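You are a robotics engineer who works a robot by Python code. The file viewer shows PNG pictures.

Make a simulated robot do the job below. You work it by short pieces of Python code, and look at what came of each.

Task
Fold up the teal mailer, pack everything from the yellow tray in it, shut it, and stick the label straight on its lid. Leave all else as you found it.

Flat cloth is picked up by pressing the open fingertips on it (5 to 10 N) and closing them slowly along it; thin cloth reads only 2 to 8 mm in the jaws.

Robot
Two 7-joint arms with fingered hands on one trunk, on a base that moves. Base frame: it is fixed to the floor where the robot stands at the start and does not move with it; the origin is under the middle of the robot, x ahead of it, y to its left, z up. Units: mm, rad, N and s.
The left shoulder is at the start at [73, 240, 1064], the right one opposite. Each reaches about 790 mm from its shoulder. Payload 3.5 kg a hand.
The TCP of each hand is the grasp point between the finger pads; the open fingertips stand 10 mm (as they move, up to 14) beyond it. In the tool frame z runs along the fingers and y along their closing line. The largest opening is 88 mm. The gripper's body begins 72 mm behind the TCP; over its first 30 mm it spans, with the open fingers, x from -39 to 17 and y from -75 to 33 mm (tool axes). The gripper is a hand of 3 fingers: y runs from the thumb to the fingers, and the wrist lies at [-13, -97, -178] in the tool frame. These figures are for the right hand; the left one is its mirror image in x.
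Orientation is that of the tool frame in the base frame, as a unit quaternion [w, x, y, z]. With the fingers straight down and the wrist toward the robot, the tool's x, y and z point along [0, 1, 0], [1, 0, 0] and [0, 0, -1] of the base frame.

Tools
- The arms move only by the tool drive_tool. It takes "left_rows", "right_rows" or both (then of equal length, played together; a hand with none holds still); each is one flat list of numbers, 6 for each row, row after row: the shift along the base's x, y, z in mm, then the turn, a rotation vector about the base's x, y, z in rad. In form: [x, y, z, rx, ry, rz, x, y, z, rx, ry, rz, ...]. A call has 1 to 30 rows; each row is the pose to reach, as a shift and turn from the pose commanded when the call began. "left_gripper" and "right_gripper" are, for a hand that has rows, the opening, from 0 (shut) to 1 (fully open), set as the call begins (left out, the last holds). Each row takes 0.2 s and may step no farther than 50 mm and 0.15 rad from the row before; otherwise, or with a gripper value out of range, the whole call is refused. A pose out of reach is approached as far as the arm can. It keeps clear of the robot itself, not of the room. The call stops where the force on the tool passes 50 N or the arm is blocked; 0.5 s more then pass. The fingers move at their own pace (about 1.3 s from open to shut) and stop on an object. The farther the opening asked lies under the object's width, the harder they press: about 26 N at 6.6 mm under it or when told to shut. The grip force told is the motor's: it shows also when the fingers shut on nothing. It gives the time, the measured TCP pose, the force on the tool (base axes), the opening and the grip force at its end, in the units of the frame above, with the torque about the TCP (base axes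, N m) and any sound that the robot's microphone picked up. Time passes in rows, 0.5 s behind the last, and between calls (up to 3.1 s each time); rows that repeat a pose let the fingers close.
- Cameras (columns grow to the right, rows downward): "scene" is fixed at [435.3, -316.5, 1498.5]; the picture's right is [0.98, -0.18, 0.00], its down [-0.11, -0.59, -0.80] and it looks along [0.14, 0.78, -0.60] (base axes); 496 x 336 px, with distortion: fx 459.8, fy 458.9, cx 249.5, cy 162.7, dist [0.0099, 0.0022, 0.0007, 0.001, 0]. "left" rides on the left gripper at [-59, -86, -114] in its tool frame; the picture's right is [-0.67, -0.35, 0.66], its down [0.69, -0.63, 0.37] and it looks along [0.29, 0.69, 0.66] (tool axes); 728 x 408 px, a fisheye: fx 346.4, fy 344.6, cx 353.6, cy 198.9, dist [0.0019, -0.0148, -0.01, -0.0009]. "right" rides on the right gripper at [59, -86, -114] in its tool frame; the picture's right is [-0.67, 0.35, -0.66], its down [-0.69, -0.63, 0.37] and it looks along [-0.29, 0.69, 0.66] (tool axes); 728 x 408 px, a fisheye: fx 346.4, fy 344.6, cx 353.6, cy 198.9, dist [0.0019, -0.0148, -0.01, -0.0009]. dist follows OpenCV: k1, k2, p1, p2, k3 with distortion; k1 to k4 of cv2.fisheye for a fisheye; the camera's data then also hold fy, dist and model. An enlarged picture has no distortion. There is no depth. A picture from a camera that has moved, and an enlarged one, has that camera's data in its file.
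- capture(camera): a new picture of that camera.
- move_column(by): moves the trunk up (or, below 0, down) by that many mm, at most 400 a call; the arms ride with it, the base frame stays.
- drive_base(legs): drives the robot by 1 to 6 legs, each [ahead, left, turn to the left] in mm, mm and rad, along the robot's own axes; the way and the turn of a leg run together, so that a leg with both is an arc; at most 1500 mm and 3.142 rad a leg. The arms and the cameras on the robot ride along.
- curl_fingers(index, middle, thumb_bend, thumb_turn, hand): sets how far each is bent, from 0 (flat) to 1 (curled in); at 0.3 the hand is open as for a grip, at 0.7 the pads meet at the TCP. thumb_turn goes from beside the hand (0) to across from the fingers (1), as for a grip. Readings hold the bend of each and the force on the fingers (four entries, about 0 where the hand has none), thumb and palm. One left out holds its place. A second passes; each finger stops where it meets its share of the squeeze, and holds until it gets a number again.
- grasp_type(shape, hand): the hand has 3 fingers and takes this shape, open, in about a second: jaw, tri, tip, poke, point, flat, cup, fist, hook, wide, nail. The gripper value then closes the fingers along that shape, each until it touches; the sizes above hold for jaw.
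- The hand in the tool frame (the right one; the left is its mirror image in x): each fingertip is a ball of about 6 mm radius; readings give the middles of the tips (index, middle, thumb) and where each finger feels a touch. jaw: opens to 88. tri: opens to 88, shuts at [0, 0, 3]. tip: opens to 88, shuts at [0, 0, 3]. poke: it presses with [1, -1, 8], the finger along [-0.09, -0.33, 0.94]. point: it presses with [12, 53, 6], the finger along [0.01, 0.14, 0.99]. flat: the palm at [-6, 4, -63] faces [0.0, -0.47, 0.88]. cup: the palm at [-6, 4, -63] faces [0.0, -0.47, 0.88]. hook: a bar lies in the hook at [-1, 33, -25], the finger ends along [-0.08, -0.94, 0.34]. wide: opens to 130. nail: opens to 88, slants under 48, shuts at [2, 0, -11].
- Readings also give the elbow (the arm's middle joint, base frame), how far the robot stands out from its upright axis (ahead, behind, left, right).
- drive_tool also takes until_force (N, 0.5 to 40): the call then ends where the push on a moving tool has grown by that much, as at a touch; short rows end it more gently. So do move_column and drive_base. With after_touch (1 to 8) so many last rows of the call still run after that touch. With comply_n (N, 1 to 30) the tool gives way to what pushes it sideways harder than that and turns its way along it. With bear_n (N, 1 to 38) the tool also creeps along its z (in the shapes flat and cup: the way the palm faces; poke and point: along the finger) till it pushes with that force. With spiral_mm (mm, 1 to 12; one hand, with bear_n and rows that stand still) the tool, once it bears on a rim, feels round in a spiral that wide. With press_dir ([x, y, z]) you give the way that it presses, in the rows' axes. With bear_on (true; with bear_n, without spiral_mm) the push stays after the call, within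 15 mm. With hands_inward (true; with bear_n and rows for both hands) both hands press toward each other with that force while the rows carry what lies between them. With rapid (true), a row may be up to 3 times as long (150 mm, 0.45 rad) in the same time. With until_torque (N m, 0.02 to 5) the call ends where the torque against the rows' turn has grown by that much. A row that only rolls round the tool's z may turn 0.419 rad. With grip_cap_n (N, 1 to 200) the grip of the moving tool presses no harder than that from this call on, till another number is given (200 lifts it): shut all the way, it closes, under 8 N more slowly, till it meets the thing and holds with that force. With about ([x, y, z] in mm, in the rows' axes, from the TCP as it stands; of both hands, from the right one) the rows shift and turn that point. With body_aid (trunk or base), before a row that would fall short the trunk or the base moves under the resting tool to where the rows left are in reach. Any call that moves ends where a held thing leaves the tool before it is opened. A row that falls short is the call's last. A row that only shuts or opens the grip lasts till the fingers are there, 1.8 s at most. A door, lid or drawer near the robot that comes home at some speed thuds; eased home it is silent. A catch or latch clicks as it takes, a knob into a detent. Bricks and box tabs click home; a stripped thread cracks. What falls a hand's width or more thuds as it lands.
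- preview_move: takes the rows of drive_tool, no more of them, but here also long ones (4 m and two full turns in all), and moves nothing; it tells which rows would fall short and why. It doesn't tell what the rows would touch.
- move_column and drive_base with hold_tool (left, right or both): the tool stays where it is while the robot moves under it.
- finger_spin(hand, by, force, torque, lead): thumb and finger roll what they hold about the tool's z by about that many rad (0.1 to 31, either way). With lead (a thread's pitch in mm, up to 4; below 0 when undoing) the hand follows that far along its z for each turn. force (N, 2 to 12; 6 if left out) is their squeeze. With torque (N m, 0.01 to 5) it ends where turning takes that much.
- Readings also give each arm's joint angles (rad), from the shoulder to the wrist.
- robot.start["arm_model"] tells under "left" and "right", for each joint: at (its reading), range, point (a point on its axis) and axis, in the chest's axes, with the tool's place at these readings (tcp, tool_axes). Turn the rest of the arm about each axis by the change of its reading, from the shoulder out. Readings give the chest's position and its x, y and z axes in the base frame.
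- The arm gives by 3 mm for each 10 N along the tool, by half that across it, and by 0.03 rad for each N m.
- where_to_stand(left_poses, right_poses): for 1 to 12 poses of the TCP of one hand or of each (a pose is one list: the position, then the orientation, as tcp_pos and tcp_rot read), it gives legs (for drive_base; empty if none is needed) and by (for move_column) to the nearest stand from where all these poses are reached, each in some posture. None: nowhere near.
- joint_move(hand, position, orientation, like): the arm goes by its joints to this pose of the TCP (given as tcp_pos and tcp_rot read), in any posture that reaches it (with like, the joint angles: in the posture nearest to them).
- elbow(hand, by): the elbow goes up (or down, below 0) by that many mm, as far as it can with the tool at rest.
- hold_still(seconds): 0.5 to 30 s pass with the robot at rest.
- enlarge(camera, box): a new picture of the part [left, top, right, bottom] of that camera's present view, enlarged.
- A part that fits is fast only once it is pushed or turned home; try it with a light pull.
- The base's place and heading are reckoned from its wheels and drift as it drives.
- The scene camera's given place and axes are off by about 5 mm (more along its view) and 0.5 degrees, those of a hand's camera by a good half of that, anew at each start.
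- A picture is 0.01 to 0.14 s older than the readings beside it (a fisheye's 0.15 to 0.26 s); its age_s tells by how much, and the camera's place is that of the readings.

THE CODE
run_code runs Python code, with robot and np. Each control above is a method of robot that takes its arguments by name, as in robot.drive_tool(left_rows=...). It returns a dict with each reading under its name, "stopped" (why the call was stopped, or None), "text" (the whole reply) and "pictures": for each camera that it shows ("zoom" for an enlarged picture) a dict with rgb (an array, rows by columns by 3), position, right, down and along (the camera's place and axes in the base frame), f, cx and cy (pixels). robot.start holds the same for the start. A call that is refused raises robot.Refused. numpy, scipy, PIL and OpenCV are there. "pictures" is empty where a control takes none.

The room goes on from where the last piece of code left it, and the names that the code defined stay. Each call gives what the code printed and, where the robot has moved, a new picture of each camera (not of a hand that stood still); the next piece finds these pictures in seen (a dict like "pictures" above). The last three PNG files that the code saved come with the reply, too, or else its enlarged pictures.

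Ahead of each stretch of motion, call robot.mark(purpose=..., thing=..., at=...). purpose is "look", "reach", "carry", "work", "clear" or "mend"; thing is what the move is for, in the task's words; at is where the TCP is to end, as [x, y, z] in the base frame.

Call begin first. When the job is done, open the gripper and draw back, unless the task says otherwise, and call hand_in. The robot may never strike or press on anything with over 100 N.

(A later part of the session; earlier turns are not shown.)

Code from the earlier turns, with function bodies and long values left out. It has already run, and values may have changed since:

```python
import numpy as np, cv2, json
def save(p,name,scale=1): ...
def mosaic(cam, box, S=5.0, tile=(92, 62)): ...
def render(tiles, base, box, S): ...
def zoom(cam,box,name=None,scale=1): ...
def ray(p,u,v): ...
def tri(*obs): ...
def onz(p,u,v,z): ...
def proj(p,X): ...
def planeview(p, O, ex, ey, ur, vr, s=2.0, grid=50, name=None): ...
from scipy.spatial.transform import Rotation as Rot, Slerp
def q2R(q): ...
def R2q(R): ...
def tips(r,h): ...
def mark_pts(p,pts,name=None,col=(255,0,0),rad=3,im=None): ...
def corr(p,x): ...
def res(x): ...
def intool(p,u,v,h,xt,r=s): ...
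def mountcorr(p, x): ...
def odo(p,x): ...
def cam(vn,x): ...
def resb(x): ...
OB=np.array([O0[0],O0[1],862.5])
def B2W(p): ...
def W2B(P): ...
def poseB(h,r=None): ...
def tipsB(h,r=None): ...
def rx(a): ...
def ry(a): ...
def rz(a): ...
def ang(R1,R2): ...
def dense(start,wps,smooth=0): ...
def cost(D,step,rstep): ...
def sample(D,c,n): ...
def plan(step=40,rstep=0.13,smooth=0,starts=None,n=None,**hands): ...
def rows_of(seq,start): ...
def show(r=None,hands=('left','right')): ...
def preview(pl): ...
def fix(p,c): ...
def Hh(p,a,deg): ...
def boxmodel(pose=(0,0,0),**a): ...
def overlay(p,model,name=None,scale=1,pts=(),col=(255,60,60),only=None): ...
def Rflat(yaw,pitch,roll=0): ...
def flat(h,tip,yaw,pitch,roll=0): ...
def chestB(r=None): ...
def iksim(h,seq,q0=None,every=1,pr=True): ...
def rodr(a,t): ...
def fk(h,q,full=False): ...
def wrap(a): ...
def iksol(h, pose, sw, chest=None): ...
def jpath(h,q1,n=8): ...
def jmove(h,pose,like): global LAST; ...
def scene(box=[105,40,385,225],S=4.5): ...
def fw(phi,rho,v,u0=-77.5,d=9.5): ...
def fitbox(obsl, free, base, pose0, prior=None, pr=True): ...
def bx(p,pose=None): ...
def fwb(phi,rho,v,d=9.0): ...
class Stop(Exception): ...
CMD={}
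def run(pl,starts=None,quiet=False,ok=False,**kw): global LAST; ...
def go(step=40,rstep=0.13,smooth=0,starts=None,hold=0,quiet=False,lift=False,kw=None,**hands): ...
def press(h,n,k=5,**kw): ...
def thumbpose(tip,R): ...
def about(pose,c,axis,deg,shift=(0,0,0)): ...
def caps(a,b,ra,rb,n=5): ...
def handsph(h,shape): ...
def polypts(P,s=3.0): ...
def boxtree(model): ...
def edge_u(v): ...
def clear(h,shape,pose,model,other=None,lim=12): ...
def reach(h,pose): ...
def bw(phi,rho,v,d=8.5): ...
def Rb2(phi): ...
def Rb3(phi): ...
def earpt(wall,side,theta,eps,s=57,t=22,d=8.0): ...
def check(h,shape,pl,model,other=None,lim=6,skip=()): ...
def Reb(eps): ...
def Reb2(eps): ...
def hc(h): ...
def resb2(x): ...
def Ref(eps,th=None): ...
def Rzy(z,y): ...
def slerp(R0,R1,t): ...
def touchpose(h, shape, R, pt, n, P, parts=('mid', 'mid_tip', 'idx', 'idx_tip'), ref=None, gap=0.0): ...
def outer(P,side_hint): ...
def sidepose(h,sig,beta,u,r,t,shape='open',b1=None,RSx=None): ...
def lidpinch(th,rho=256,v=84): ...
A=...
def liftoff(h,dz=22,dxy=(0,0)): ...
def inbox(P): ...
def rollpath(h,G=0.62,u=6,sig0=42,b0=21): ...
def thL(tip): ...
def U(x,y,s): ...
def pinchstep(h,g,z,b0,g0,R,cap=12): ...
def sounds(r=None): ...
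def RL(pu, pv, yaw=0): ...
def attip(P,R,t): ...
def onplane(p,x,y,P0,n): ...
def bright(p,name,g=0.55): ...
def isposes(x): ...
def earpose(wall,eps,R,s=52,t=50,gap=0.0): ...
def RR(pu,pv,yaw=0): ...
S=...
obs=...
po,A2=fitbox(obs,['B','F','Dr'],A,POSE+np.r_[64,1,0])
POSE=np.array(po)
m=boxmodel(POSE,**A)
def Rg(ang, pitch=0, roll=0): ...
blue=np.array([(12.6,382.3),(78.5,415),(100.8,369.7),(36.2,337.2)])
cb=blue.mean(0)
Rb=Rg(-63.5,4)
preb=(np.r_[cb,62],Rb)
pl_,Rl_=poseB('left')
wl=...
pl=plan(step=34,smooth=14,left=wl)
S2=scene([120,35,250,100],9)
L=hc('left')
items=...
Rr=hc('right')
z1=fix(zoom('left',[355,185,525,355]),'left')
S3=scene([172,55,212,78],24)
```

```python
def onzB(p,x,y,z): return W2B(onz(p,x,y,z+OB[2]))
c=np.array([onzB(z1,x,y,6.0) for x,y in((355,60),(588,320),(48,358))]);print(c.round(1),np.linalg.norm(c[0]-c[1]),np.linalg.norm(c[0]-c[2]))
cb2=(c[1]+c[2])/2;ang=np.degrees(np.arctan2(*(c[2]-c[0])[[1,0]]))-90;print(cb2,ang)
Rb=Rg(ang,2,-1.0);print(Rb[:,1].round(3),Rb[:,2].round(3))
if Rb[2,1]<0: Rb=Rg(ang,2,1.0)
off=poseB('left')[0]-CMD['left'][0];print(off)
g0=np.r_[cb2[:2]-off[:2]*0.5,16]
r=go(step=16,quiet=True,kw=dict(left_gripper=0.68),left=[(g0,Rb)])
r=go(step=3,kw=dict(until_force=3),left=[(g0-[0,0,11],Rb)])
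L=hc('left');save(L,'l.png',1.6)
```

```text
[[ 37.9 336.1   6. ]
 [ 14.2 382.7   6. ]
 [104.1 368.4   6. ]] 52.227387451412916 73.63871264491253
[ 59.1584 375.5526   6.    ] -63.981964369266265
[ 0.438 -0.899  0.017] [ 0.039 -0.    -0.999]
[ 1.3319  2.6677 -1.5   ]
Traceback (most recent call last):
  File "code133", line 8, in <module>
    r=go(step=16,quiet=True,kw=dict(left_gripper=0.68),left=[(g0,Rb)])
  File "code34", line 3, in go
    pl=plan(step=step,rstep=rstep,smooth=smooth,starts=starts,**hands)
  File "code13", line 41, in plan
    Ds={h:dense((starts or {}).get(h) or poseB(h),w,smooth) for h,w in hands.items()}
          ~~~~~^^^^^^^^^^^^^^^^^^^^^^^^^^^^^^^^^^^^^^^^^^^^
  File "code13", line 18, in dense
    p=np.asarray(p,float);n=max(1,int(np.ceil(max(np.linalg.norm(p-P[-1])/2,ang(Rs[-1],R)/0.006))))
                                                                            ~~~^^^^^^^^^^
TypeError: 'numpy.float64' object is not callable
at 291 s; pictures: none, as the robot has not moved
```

```python
yaw_b=float(ang)
def ang(R1,R2): return float(np.linalg.norm(Rot.from_matrix(R1.T@R2).as_rotvec()))
r=go(step=16,quiet=True,kw=dict(left_gripper=0.69),left=[(g0,Rb)])
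r=go(step=3,starts={'left':CMD['left']},kw=dict(until_force=3),left=[(g0-[0,0,11],Rb)])
L=hc('left');save(L,'l.png',1.6)
```

```text
t 294.9 stopped stopped in row 3 (left hand): the force on the tool changed by as much as was asked; the commanded pose now lies on the row's line, as far along as the tool got []
left tcp [ 57.7 371.7  12.1] y [ 0.44 -0.9   0.02] z [ 0.04  0.   -1.  ] F [ 0.5 -0.   0.2] w 61.6 ff [0.1, 0.0, 0.1, 0.0, 0.4, 0.1]
   tips [[70.1, 335.9, 9.0], [81.3, 344.0, 9.7], [42.0, 404.7, 8.7]] q [1.061, 0.874, -0.536, 0.731, 2.136, -1.567, -0.829] elbow [-266.  415.  207.]
  >> ['left_touch: [-, -, [-3.0, -41.8, 9.2]]', "left joints allow a turn about the tool's z of: [0.175, -3.142]", "stopped in row 3 (left hand): the force on the tool changed by as much as was asked; the commanded pose now lies on the row's line, as far along as the tool got"]
at 295 s; pictures: scene, left, l.png
```

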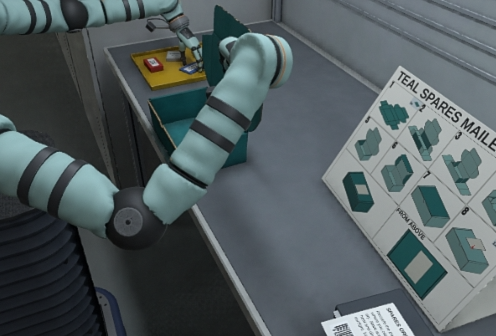

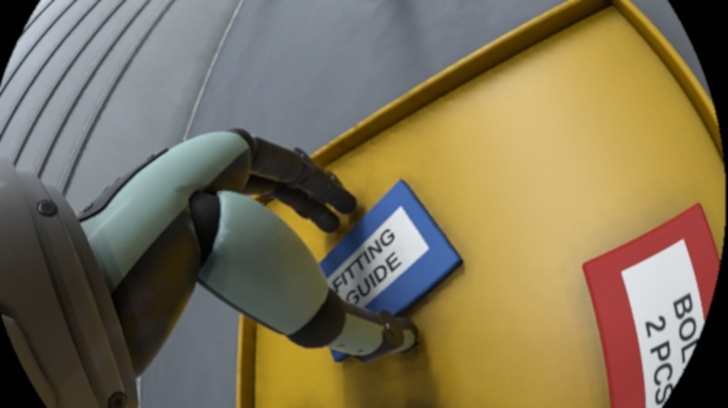

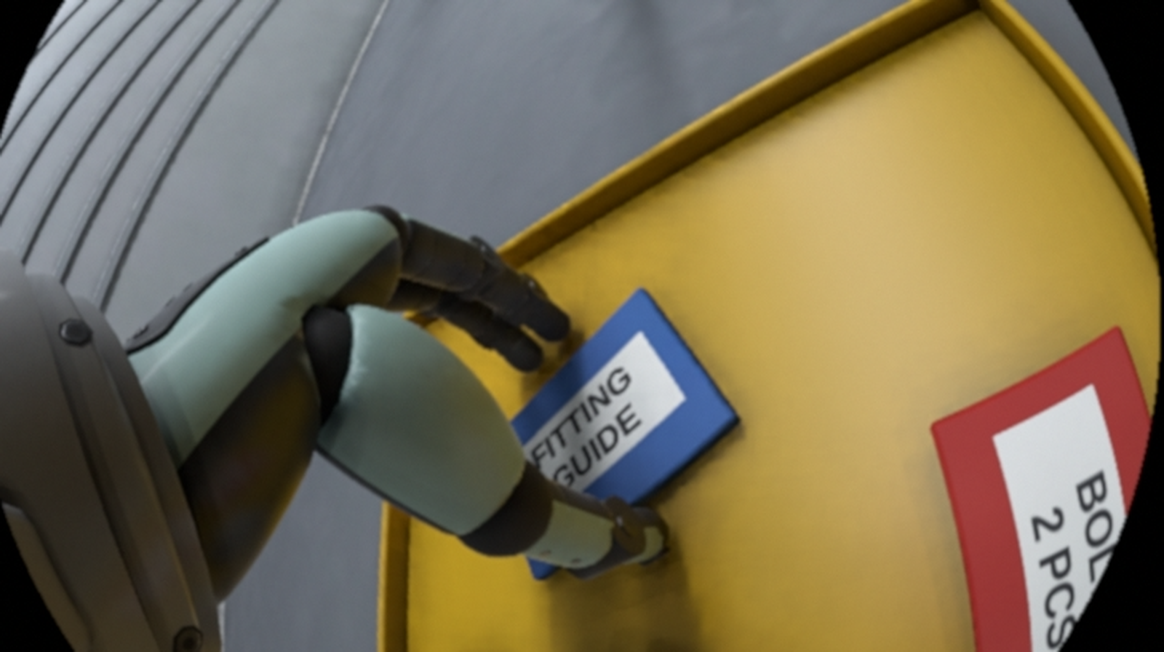

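```python
p,R=poseB('left');p=p-R[:,1]*2.0
robot.mark(purpose='reach',thing='blue fitting guide',at=B2W(p).tolist())
r=run({'left':[(p,R)]*4},left_gripper=0.0,grip_cap_n=10,bear_n=3)
p,R=poseB('left')
robot.mark(purpose='carry',thing='blue fitting guide',at=B2W(bx((-21,-48,10))).tolist())
r=run({'left':[(p+[0,0,d],R) for d in(6,14,26)]},ok=True)
L=hc('left');save(L,'l.png',1.6);S2=scene([150,35,230,90],12);save(S2,'s.png')
```

```text
t 296.4 stopped None [('left_mean force', [-0.03, 0.28, 0.91]), ('right_mean force', [0.24, 0.0, 0.19])]
left tcp [ 57.5 374.2  13.9] y [ 0.44 -0.9   0.02] z [ 0.04  0.   -1.  ] F [-0.3  0.9  2.6] w 46.4 ff [2.4, 1.0, 0.0, 0.0, 4.0, 0.0]
   tips [[65.0, 347.7, 11.7], [78.4, 353.2, 11.7], [43.8, 402.2, 9.9]] q [1.059, 0.878, -0.532, 0.731, 2.14, -1.571, -0.833] elbow [-271.  414.  209.]
  >> ['left_mean force: [-0.03, 0.28, 0.91]', 'left_touch: [[-4.4, 24.0, 6.5], [9.1, 24.5, 6.8], [0.3, -28.0, 5.0]]', 'right_mean force: [0.24, 0.0, 0.19]', "left joints allow a turn about the tool's z of: [0.175, -3.142]"]
t 297.6 stopped stopped in row 3 (left hand): the held thing left the tool; the commanded pose is now the measured one []
left tcp [ 57.1 373.7  24.3] y [ 0.44 -0.9   0.02] z [ 0.04  0.   -1.  ] F [-0.5 -0.2  0.4] w 25.0 ff [0.1, 0.0, 0.1, 0.0, 0.0, 0.0]
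   tips [[60.0, 356.8, 20.7], [72.9, 360.8, 22.7], [48.8, 390.5, 20.9]] q [1.066, 0.888, -0.525, 0.752, 2.143, -1.59, -0.803] elbow [-270.  420.  209.]
  >> ["left joints allow a turn about the tool's z of: [0.175, -3.142]", 'stopped in row 3 (left hand): the held thing left the tool; the commanded pose is now the measured one']
at 298 s; pictures: scene, left, l.png, s.png
```

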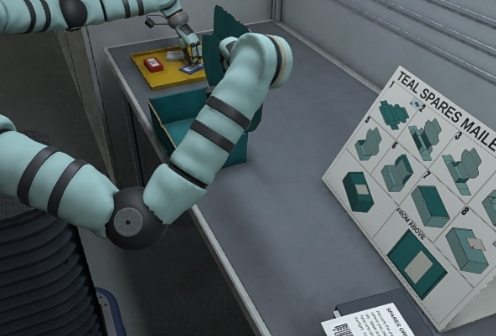

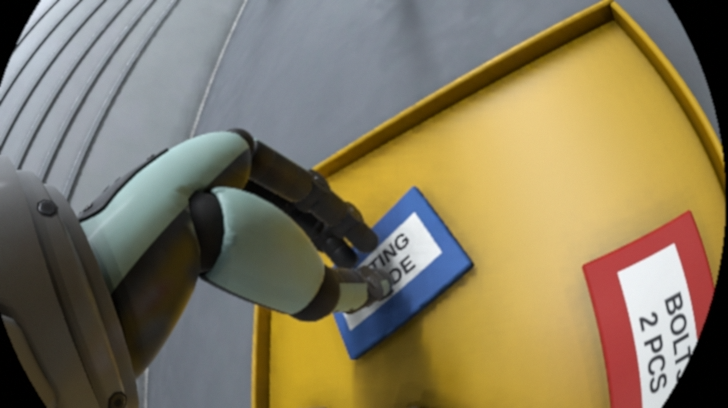

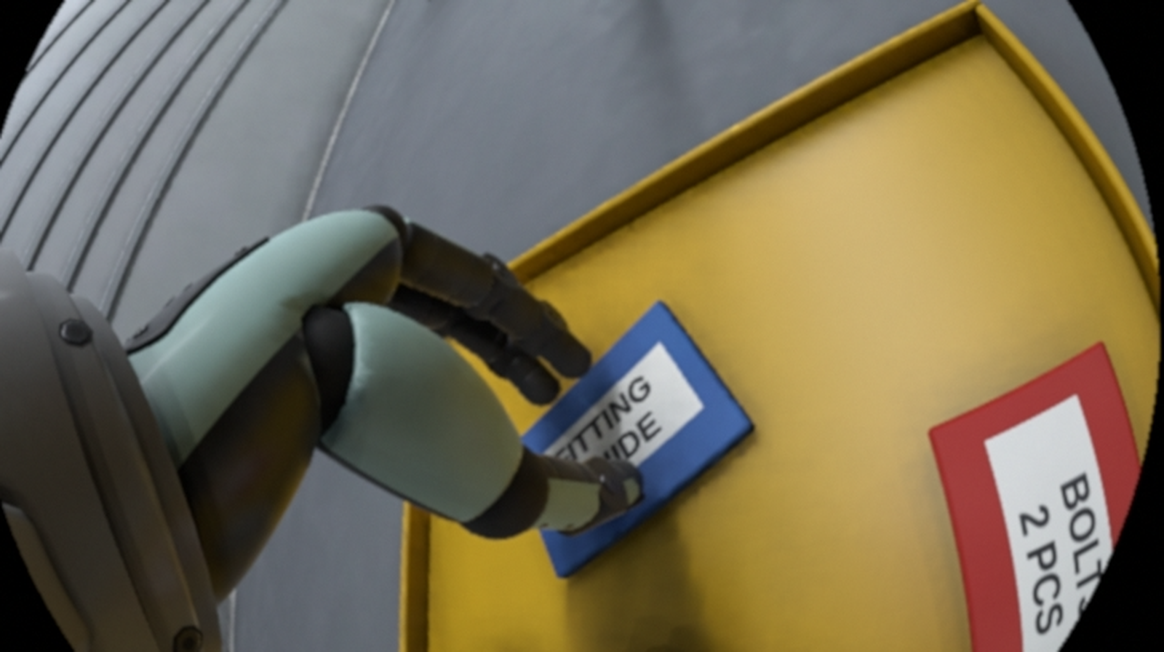

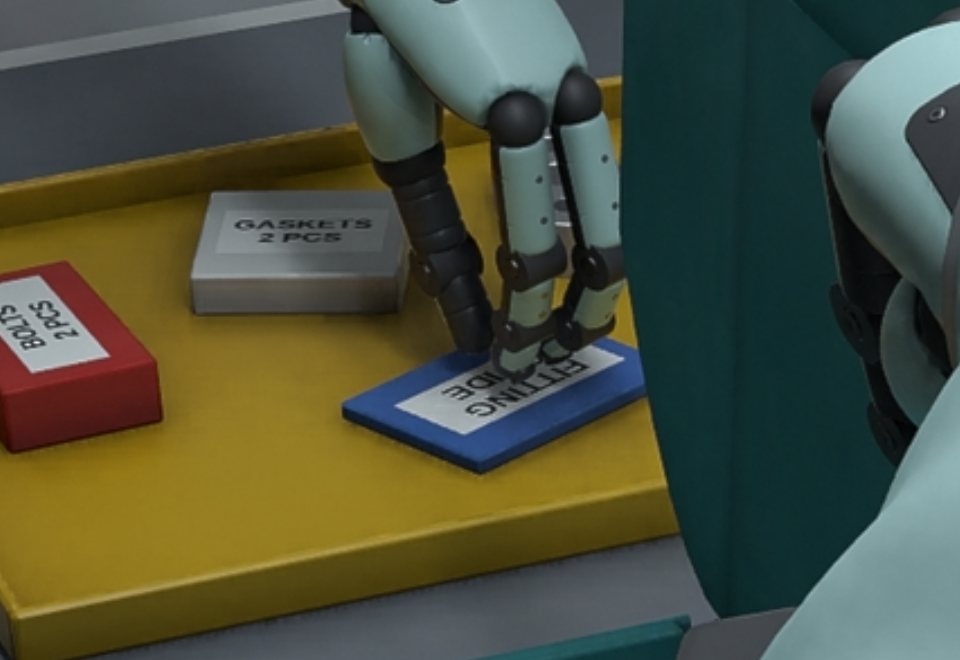

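```python
c=np.array([onzB(L,*U(x,y,1.6),6.0) for x,y in((661,302),(754,427),(562,574))]);print(c.round(1),np.linalg.norm(c[0]-c[1]),np.linalg.norm(c[1]-c[2]))
cb2=(c[0]+c[2])/2;yaw_b=np.degrees(np.arctan2(*(c[2]-c[1])[[1,0]]))-90;print(cb2,yaw_b)
Rb=Rg(yaw_b,2,0)
p,R=poseB('left');g0=np.r_[cb2[:2]-R[:2,1]*0.5,15.5]
robot.mark(purpose='mend',thing='blue fitting guide',at=B2W(g0-[0,0,4]).tolist())
r=run({'left':[(np.r_[g0[:2],p[2]],Rb)]*2+[(g0+[0,0,2],Rb)]},left_gripper=0.68,quiet=True)
r=go(step=2,starts={'left':CMD['left']},kw=dict(until_force=2.5),left=[(g0-[0,0,8],Rb)])
L=hc('left');save(L,'l.png',1.6)
```

```text
[[ 37.2 338.    6. ]
 [ 13.6 384.8   6. ]
 [ 80.1 415.6   6. ]] 52.456934717918905 73.3749275979199
[ 58.6781 376.7943   6.    ] -65.11433070156865
t 301.8 stopped stopped in row 5 (left hand): the force on the tool changed by as much as was asked; the commanded pose now lies on the row's line, as far along as the tool got []
left tcp [ 58.3 377.2  12. ] y [ 0.42 -0.91  0.  ] z [ 0.03  0.01 -1.  ] F [ 0.2 -0.   0. ] w 59.0 ff [0.0, 0.8, 0.0, 0.1, 0.0, 0.1]
   tips [[69.6, 342.5, 7.7], [83.0, 348.0, 8.1], [43.3, 410.4, 9.9]] q [1.091, 0.855, -0.529, 0.663, 2.133, -1.614, -0.857] elbow [-259.  411.  209.]
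  >> ['left_touch: [-, [5.7, 35.8, 9.8], -]', "left joints allow a turn about the tool's z of: [0.175, -3.142]", "stopped in row 5 (left hand): the force on the tool changed by as much as was asked; the commanded pose now lies on the row's line, as far along as the tool got"]
at 302 s; pictures: scene, left, l.png
```

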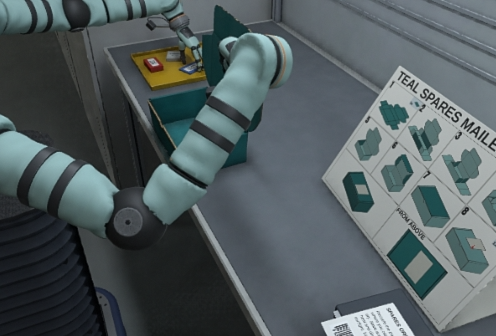

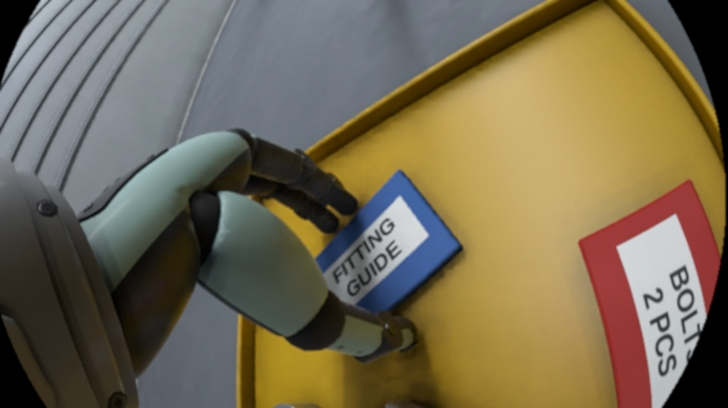

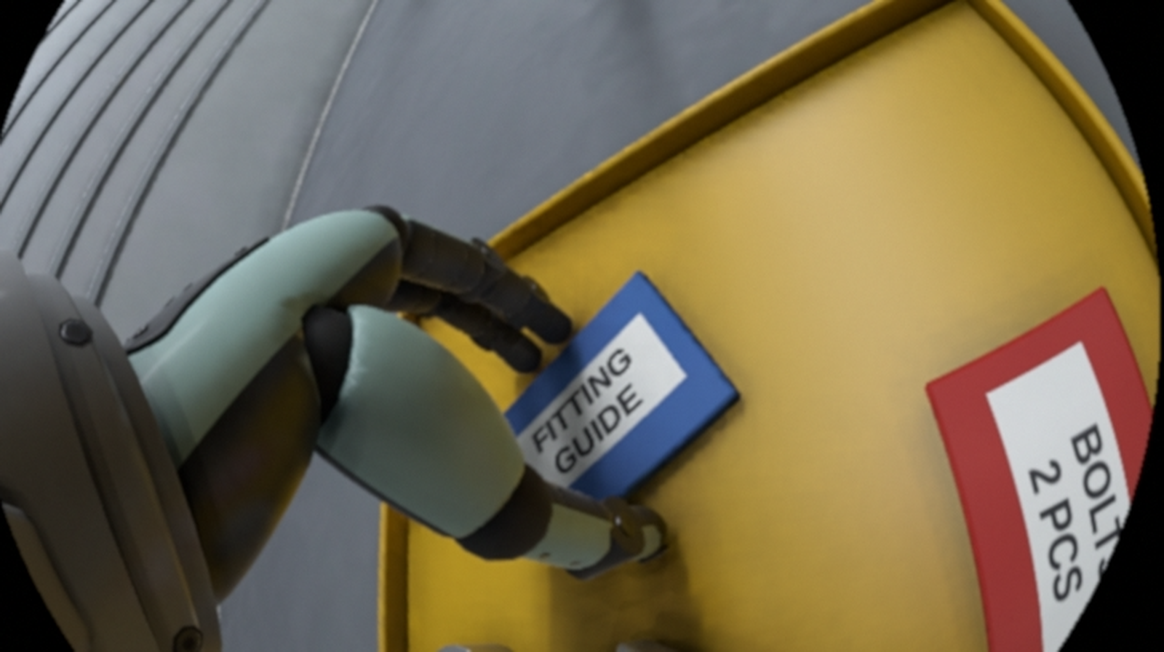

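```python
p,R=poseB('left');R2=Rg(yaw_b,2,0.7)
if R2[2,1]<0: R2=Rg(yaw_b,2,-0.7)
t=p-[0,0,2.4]
r=run({'left':[(t,R2)]},quiet=True)
r=run({'left':[(t,R2)]*3},starts={'left':CMD['left']},left_gripper=0.0,grip_cap_n=11)
z1=fix(zoom('left',[300,170,460,330]),'left');save(z1,'z1.png')
```

```text
t 305.6 stopped None [('left_mean force', [-0.26, -0.16, 4.22]), ('right_mean force', [-0.03, -0.01, 0.08])]
left tcp [ 58.2 377.9  12.6] y [ 0.42 -0.91  0.01] z [ 0.04  0.01 -1.  ] F [0.2 0.6 4.4] w 48.4 ff [3.3, 0.2, 0.1, 0.0, 2.6, 0.1]
   tips [[65.5, 349.7, 9.7], [78.7, 355.5, 11.0], [45.0, 407.1, 10.1]] q [1.082, 0.857, -0.52, 0.67, 2.135, -1.604, -0.867] elbow [-263.  411.  207.]
  >> ['left_mean force: [-0.26, -0.16, 4.22]', 'left_touch: [[-7.2, 28.7, 7.9], -, [-1.5, -32.1, 6.6]]', 'right_mean force: [-0.03, -0.01, 0.08]', "left joints allow a turn about the tool's z of: [0.0, -3.142]"]
at 306 s; pictures: scene, left, z1.png
```

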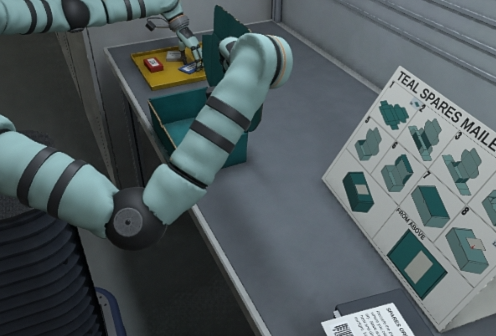

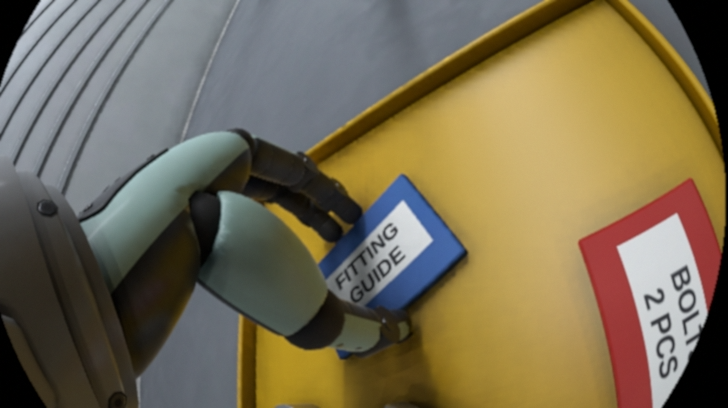

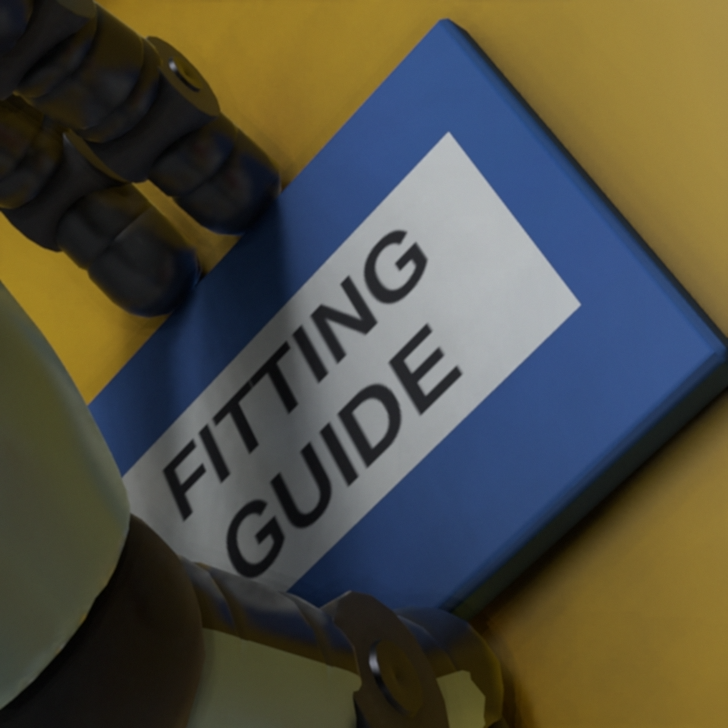

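```python
t2=t-[0,0,2.0]
r=run({'left':[(t2,R2)]*4},starts={'left':CMD['left']},left_gripper=0.0,grip_cap_n=12);print(r['left_fingertips'],r['left_gripper_force'])
z1=fix(zoom('left',[300,170,460,330]),'left');save(z1,'z1.png')
```

```text
t 308.6 stopped None [('left_mean force', [0.74, 0.83, 7.6]), ('right_mean force', [-0.4, 0.05, -0.05])]
left tcp [ 57.7 378.1  12.8] y [ 0.42 -0.91  0.01] z [ 0.04  0.01 -1.  ] F [0.9 0.5 7.5] w 46.6 ff [4.9, 1.9, 0.0, 0.0, 7.1, 0.0]
   tips [[65.1, 349.1, 9.2], [78.7, 356.9, 10.0], [44.5, 406.9, 10.2]] q [1.082, 0.857, -0.52, 0.672, 2.133, -1.602, -0.866] elbow [-263.  411.  207.]
  >> ['left_mean force: [0.74, 0.83, 7.6]', 'left_touch: [[-6.0, 27.1, 6.5], [8.9, 24.6, 5.2], [0.3, -29.1, 6.6]]', 'right_mean force: [-0.4, 0.05, -0.05]', "left joints allow a turn about the tool's z of: [0.175, -3.142]"]
[[-5.6, 29.3, 3.7], [10.0, 28.0, 3.5], [0.1, -31.8, 2.2]] 4.8
at 309 s; pictures: scene, z1.png
```

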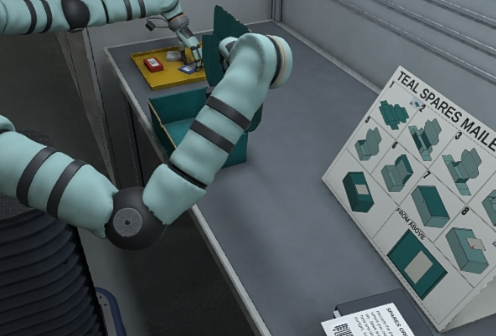

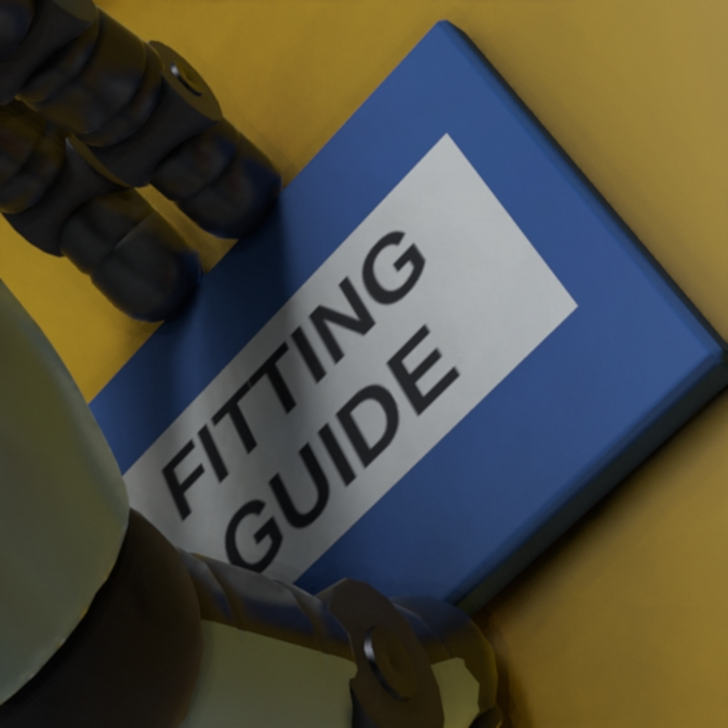

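```python
robot.mark(purpose='carry',thing='blue fitting guide',at=B2W(bx((-21,-48,10))).tolist())
r=run({'left':[(t2+[0,0,d],R2) for d in(3,6,10,16,24,32)]},starts={'left':CMD['left']},ok=True);print(r['left_fingertips'],r['left_gripper_force'])
S2=scene([150,35,230,90],12);save(S2,'s.png')
```

```text
t 310.2 stopped stopped in row 5 (left hand): the held thing left the tool; the commanded pose is now the measured one []
left tcp [ 58.2 377.2  21.4] y [ 0.42 -0.91  0.01] z [ 0.04  0.01 -1.  ] F [-1.2 -0.1  0.3] w 23.9 ff [0.1, 0.1, 0.1, 0.0, 0.0, 0.0]
   tips [[61.6, 358.7, 18.5], [75.0, 364.6, 19.2], [50.3, 393.3, 18.7]] q [1.086, 0.871, -0.515, 0.698, 2.14, -1.621, -0.836] elbow [-266.  414.  213.]
  >> ["left joints allow a turn about the tool's z of: [0.175, -3.142]", 'stopped in row 5 (left hand): the held thing left the tool; the commanded pose is now the measured one']
[[-4.8, 18.2, 2.9], [9.8, 18.5, 2.8], [-0.5, -17.9, 2.5]] 0.1
at 310 s; pictures: scene, left, s.png
```

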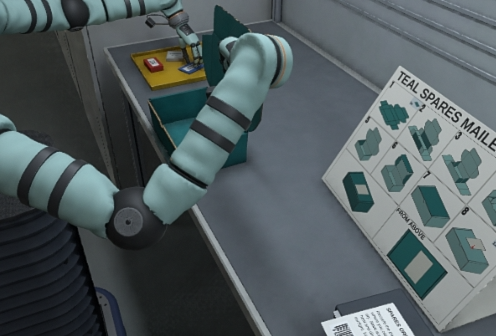

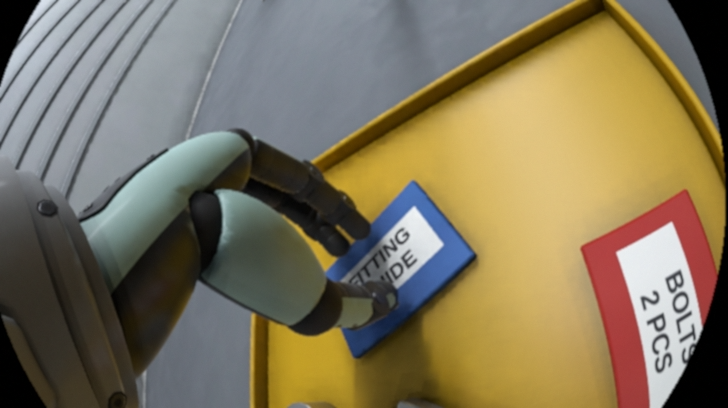

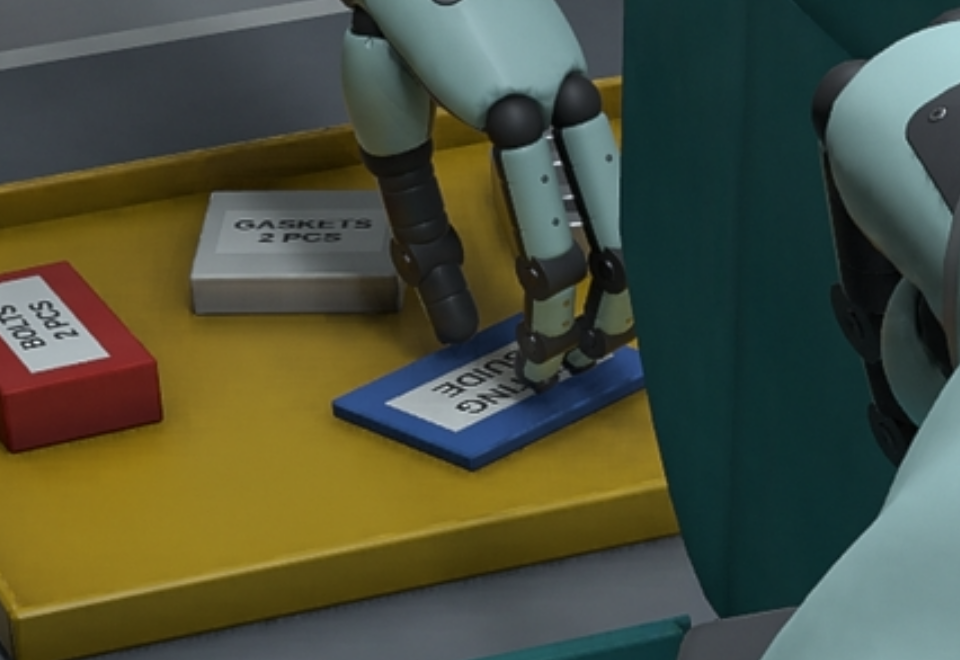

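```python
robot.mark(purpose='mend',thing='blue fitting guide',at=B2W(g0).tolist())
LAST=robot.grasp_type(shape='nail',hand='left');print(LAST['left_fingertips'],LAST['left_gripper_width'],LAST['left_bend'])
L=hc('left');save(L,'l0.png',1.6)
p,R=poseB('left')
r=run({'left':[(p,R)]},left_gripper=0.66);print(r['left_fingertips'],r['left_gripper_width'],r['left_bend'])
L=hc('left');save(L,'l.png',1.6);S2=scene([150,35,230,90],12);save(S2,'s.png')
```

```text
[[-0.1, 48.0, 2.1], [7.7, -4.2, -37.4], [0.1, -47.6, 1.7]] 74.8 [0.33, 0.91, 0.36, 0.98]
t 313.5 stopped None [('left_mean force', [0.15, 0.07, 0.02]), ('right_mean force', [-0.13, -0.21, 0.09])]
left tcp [ 58.1 377.3  21.5] y [ 0.42 -0.91  0.01] z [ 0.04  0.01 -1.  ] F [ 0.3  0.2 -0.7] w 59.0 ff [0.1, 0.0, 0.0, 0.0, 0.0, 0.1]
   tips [[68.2, 353.2, 24.5], [62.4, 383.3, 62.9], [46.8, 401.6, 25.7]] q [1.086, 0.873, -0.515, 0.698, 2.14, -1.621, -0.836] elbow [-266.  414.  213.]
  >> ['left_mean force: [0.15, 0.07, 0.02]', 'right_mean force: [-0.13, -0.21, 0.09]', "left joints allow a turn about the tool's z of: [0.175, -3.142]"]
[[-0.9, 26.2, -2.8], [8.0, -3.2, -41.1], [0.1, -26.8, -4.4]] 59.0 [0.55, 0.95, 0.37, 1.0]
at 314 s; pictures: scene, left, l0.png, l.png, s.png
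```

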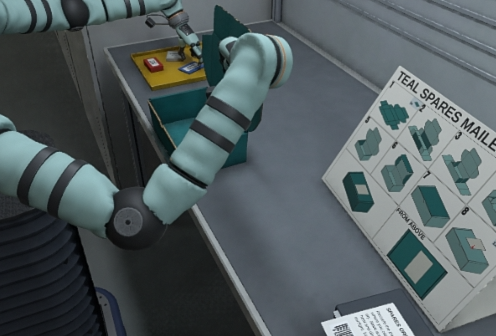

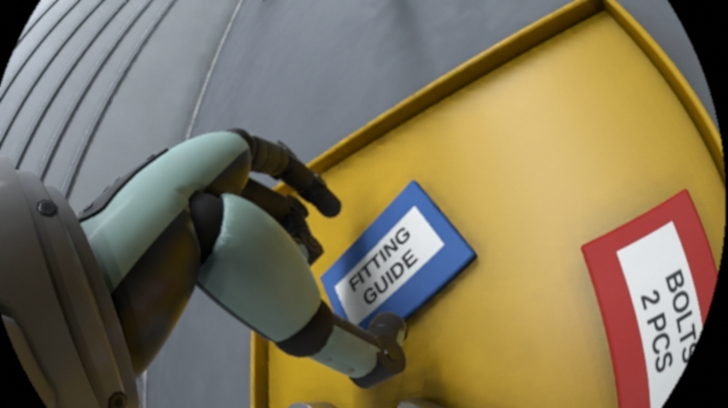

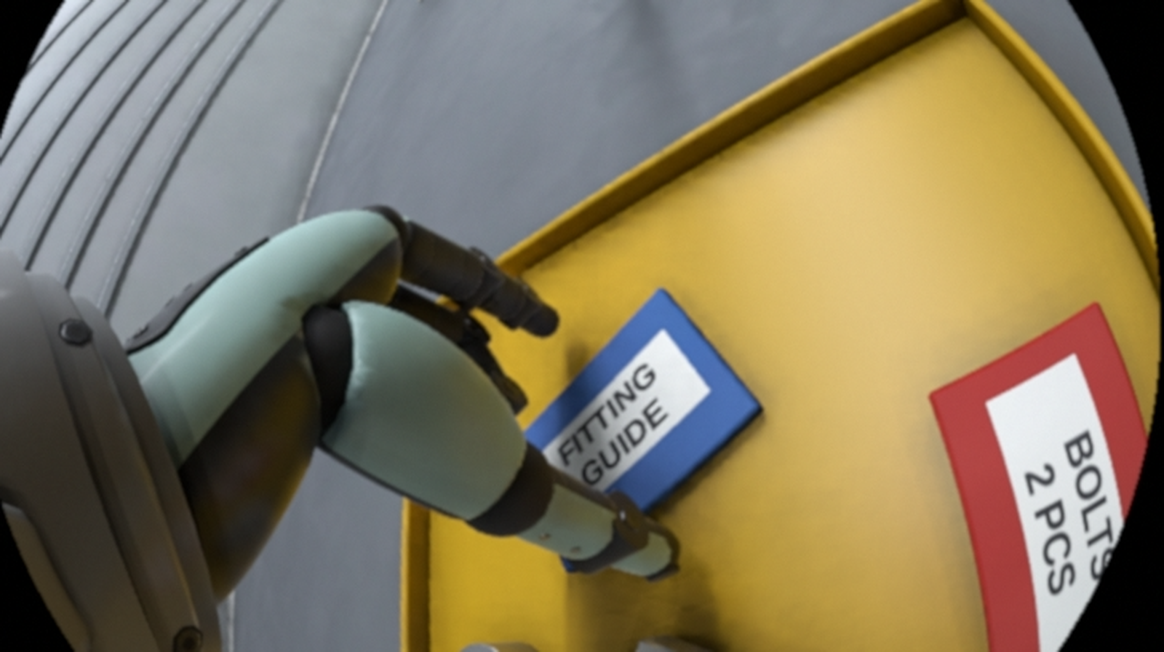

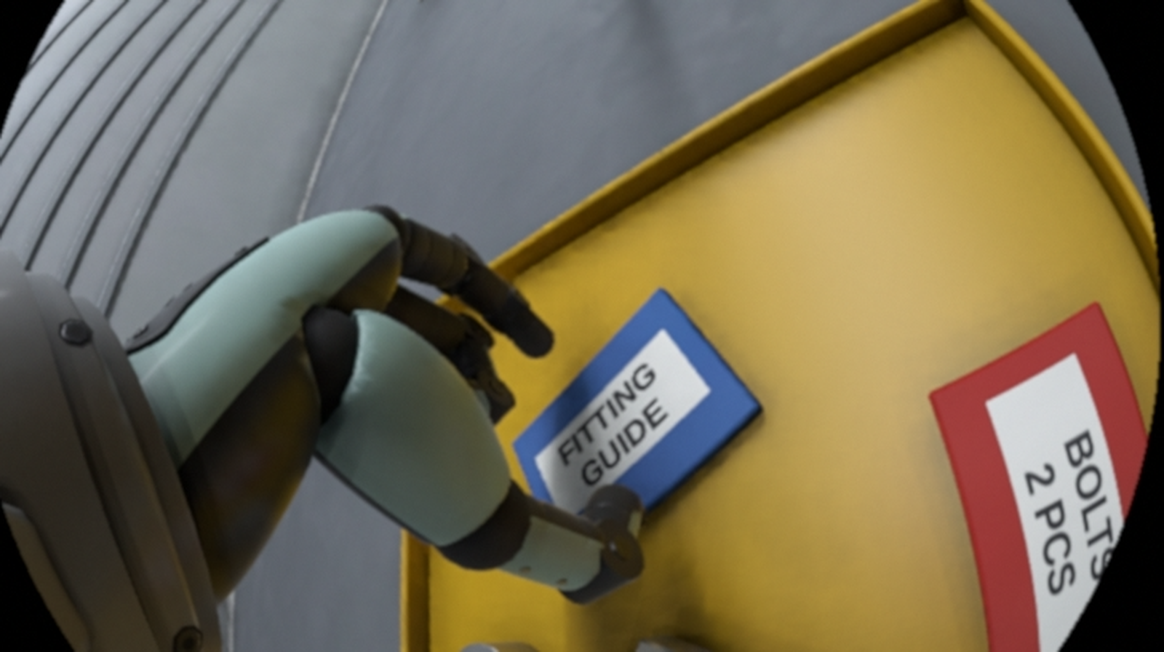

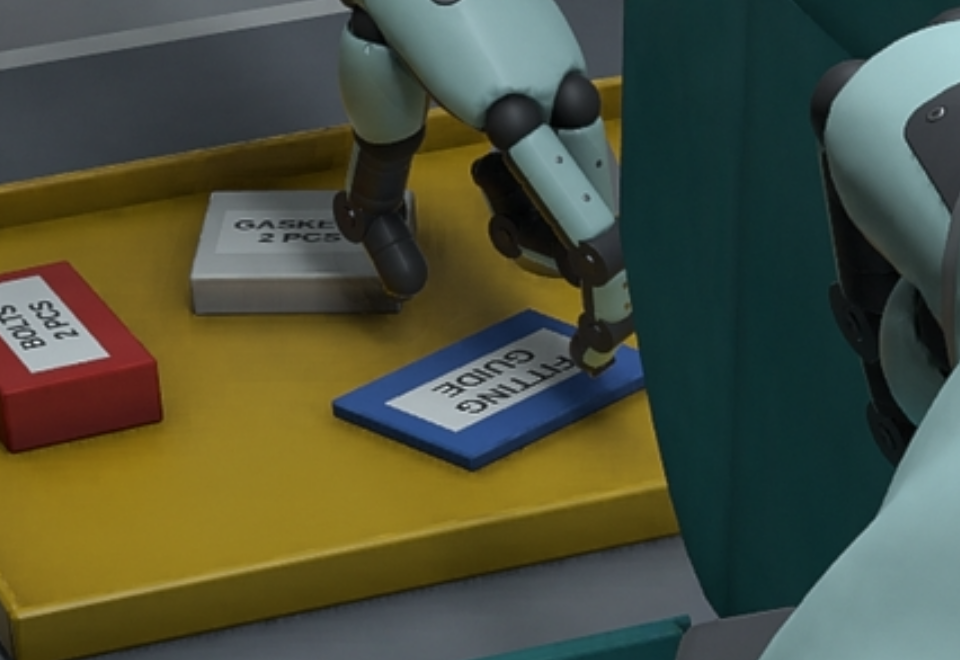

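```python
c=np.array([onzB(L,*U(x,y,1.6),6.0) for x,y in((662,289),(762,410),(513,441))]);print(c.round(1),np.linalg.norm(c[0]-c[1]),np.linalg.norm(c[0]-c[2]))
cb2=(c[1]+c[2])/2;yaw_b=np.degrees(np.arctan2(*(c[2]-c[0])[[1,0]]))-90;print(cb2,yaw_b)
Rb=Rg(yaw_b,2,1.0)
if Rb[2,1]<0: Rb=Rg(yaw_b,2,-1.0)
g0=np.r_[cb2[:2],14.0]
r=run({'left':[(np.r_[g0[:2],20],Rb),(g0,Rb),(g0,Rb)]},left_gripper=0.79);print(r['left_fingertips'])
z1=fix(zoom('left',[290,170,470,350]),'left');save(z1,'z1.png')
```

```text
[[ 35.  340.1   6. ]
 [ 11.3 386.7   6. ]
 [101.3 371.4   6. ]] 52.23944869540648 73.32462069455254
[ 56.3265 379.0376   6.    ] -64.78526244624436
t 316.9 stopped None []
left tcp [ 56.2 380.6  15. ] y [ 0.43 -0.9   0.02] z [ 0.03 -0.   -1.  ] F [-0.4 -0.4  0.4] w 69.2 ff [0.0, 0.0, 0.0, 0.0, 0.0, 0.1]
   tips [[73.6, 345.0, 12.9], [61.1, 387.3, 54.6], [38.4, 418.5, 13.3]] q [1.073, 0.867, -0.508, 0.684, 2.14, -1.614, -0.848] elbow [-266.  417.  208.]
  >> ["left joints allow a turn about the tool's z of: [0.175, -3.142]"]
[[0.3, 39.6, 2.8], [8.4, -3.3, -39.4], [0.2, -41.9, 1.0]]
at 317 s; pictures: scene, left, z1.png
```

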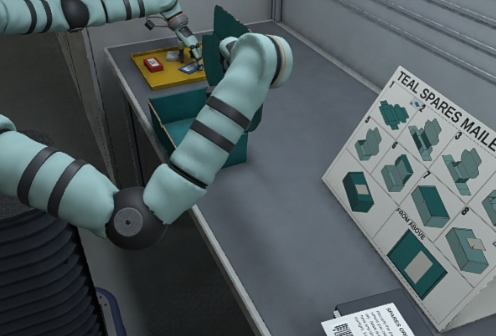

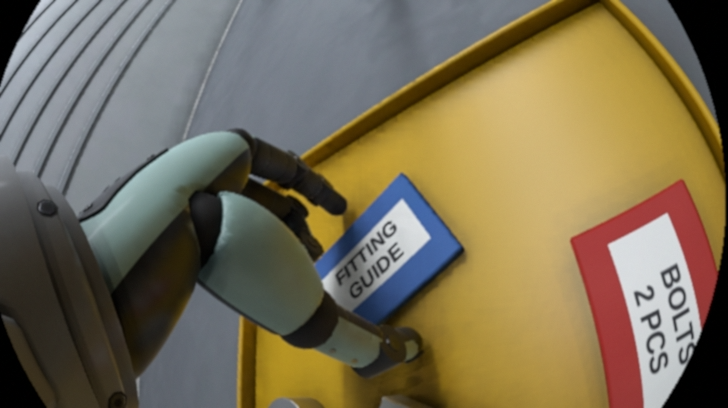

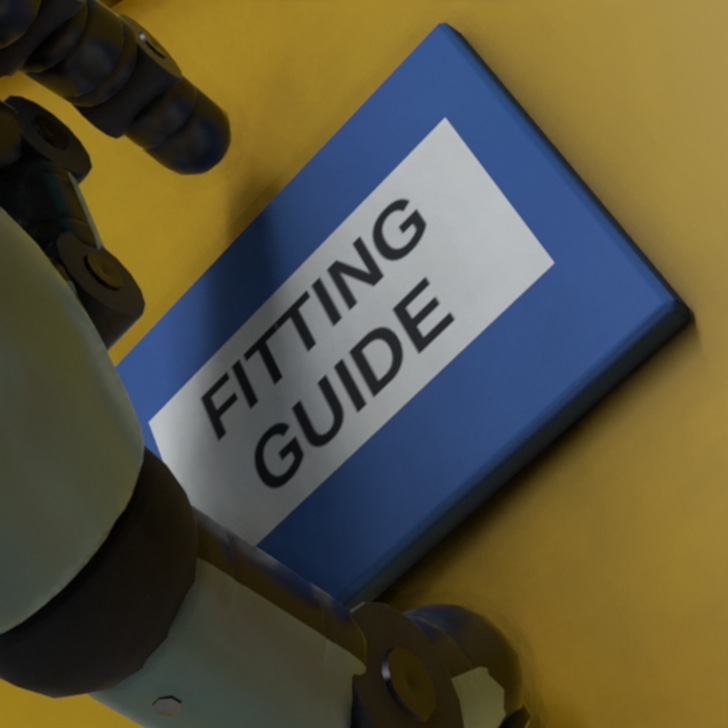

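```python
p,R=poseB('left');g1=np.r_[cb2[:2]+R[:2,1]*1.0,14.0]
r=run({'left':[(g1,Rb)]*2},left_gripper=0.715,quiet=True);print(r['left_fingertips'],poseB('left')[0])
r=go(step=2,starts={'left':CMD['left']},kw=dict(until_force=2.5),left=[(g1-[0,0,11],Rb)]);print(r['left_fingertips'])
z1=fix(zoom('left',[290,170,470,350]),'left');save(z1,'z1.png')
```

```text
[[0.7, 31.7, 1.0], [8.1, -2.6, -41.7], [-0.1, -33.2, 0.2]] [ 56.6007 377.7927  13.6   ]
t 321.5 stopped stopped in row 6 (left hand): the force on the tool changed by as much as was asked; the commanded pose now lies on the row's line, as far along as the tool got []
left tcp [ 56.1 376.9   8.2] y [ 0.42 -0.91  0.02] z [ 0.05  0.   -1.  ] F [-0.3 -0.5  0.7] w 62.8 ff [0.1, 0.0, 0.0, 0.0, 0.6, 0.1]
   tips [[71.8, 343.8, 10.9], [60.7, 382.8, 48.7], [40.8, 411.7, 11.0]] q [1.059, 0.86, -0.506, 0.696, 2.126, -1.595, -0.866] elbow [-266.  414.  204.]
  >> ['left_touch: [-, -, [3.7, -39.6, 5.2]]', "left joints allow a turn about the tool's z of: [0.175, -3.142]", "stopped in row 6 (left hand): the force on the tool changed by as much as was asked; the commanded pose now lies on the row's line, as far along as the tool got"]
[[0.3, 36.7, -2.1], [8.4, -2.8, -40.2], [1.0, -38.0, -3.3]]
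at 322 s; pictures: scene, left, z1.png
```

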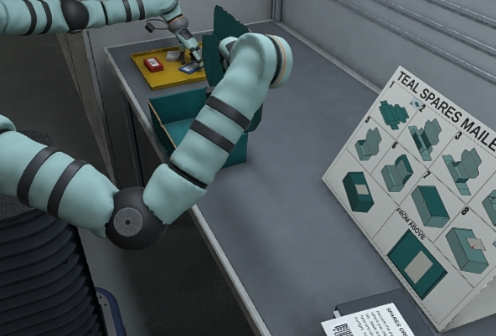

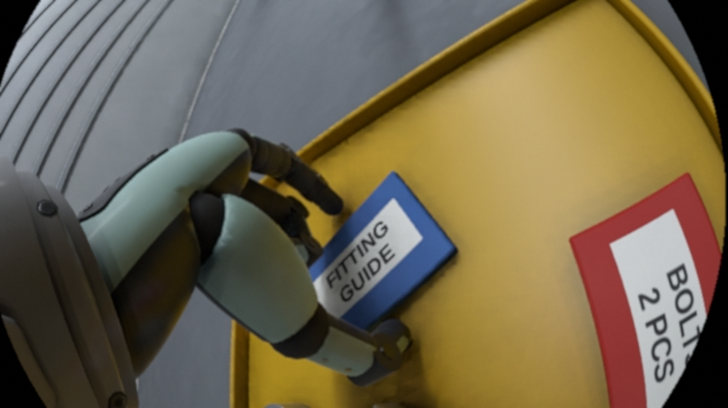

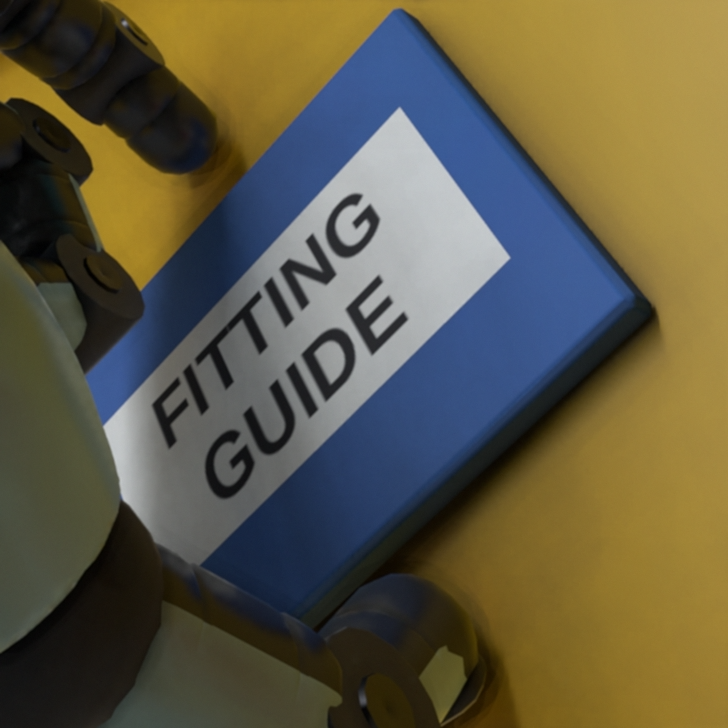

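```python
p,R=poseB('left');t=np.r_[cb2[:2]+R[:2,1]*0.7,p[2]]
r=run({'left':[(t,Rb)]*9},left_gripper=0.63,bear_n=3);print(r['left_fingertips'])
z1=fix(zoom('left',[290,170,470,350]),'left');save(z1,'z1.png')
```

```text
t 326.0 stopped None [('left_mean force', [-0.18, -0.14, 1.42]), ('right_mean force', [0.07, 0.02, 0.05])]
left tcp [ 56.8 378.7   4.5] y [ 0.42 -0.91  0.02] z [ 0.04 -0.01 -1.  ] F [ 0.1 -0.2  0.6] w 55.7 ff [1.2, 0.0, 0.0, 0.1, 0.7, 0.0]
   tips [[69.3, 352.2, 11.3], [60.1, 385.2, 50.6], [43.7, 406.7, 10.8]] q [1.075, 0.843, -0.501, 0.642, 2.131, -1.606, -0.894] elbow [-260.  408.  204.]
  >> ['left_mean force: [-0.18, -0.14, 1.42]', 'left_touch: [[0.0, 26.1, -2.7], -, [0.0, -25.2, -4.1]]', 'right_mean force: [0.07, 0.02, 0.05]', "left joints allow a turn about the tool's z of: [0.0, -3.142]"]
[[0.4, 29.4, -6.1], [7.2, -3.4, -46.0], [0.2, -30.8, -7.0]]
at 326 s; pictures: scene, left, z1.png
```

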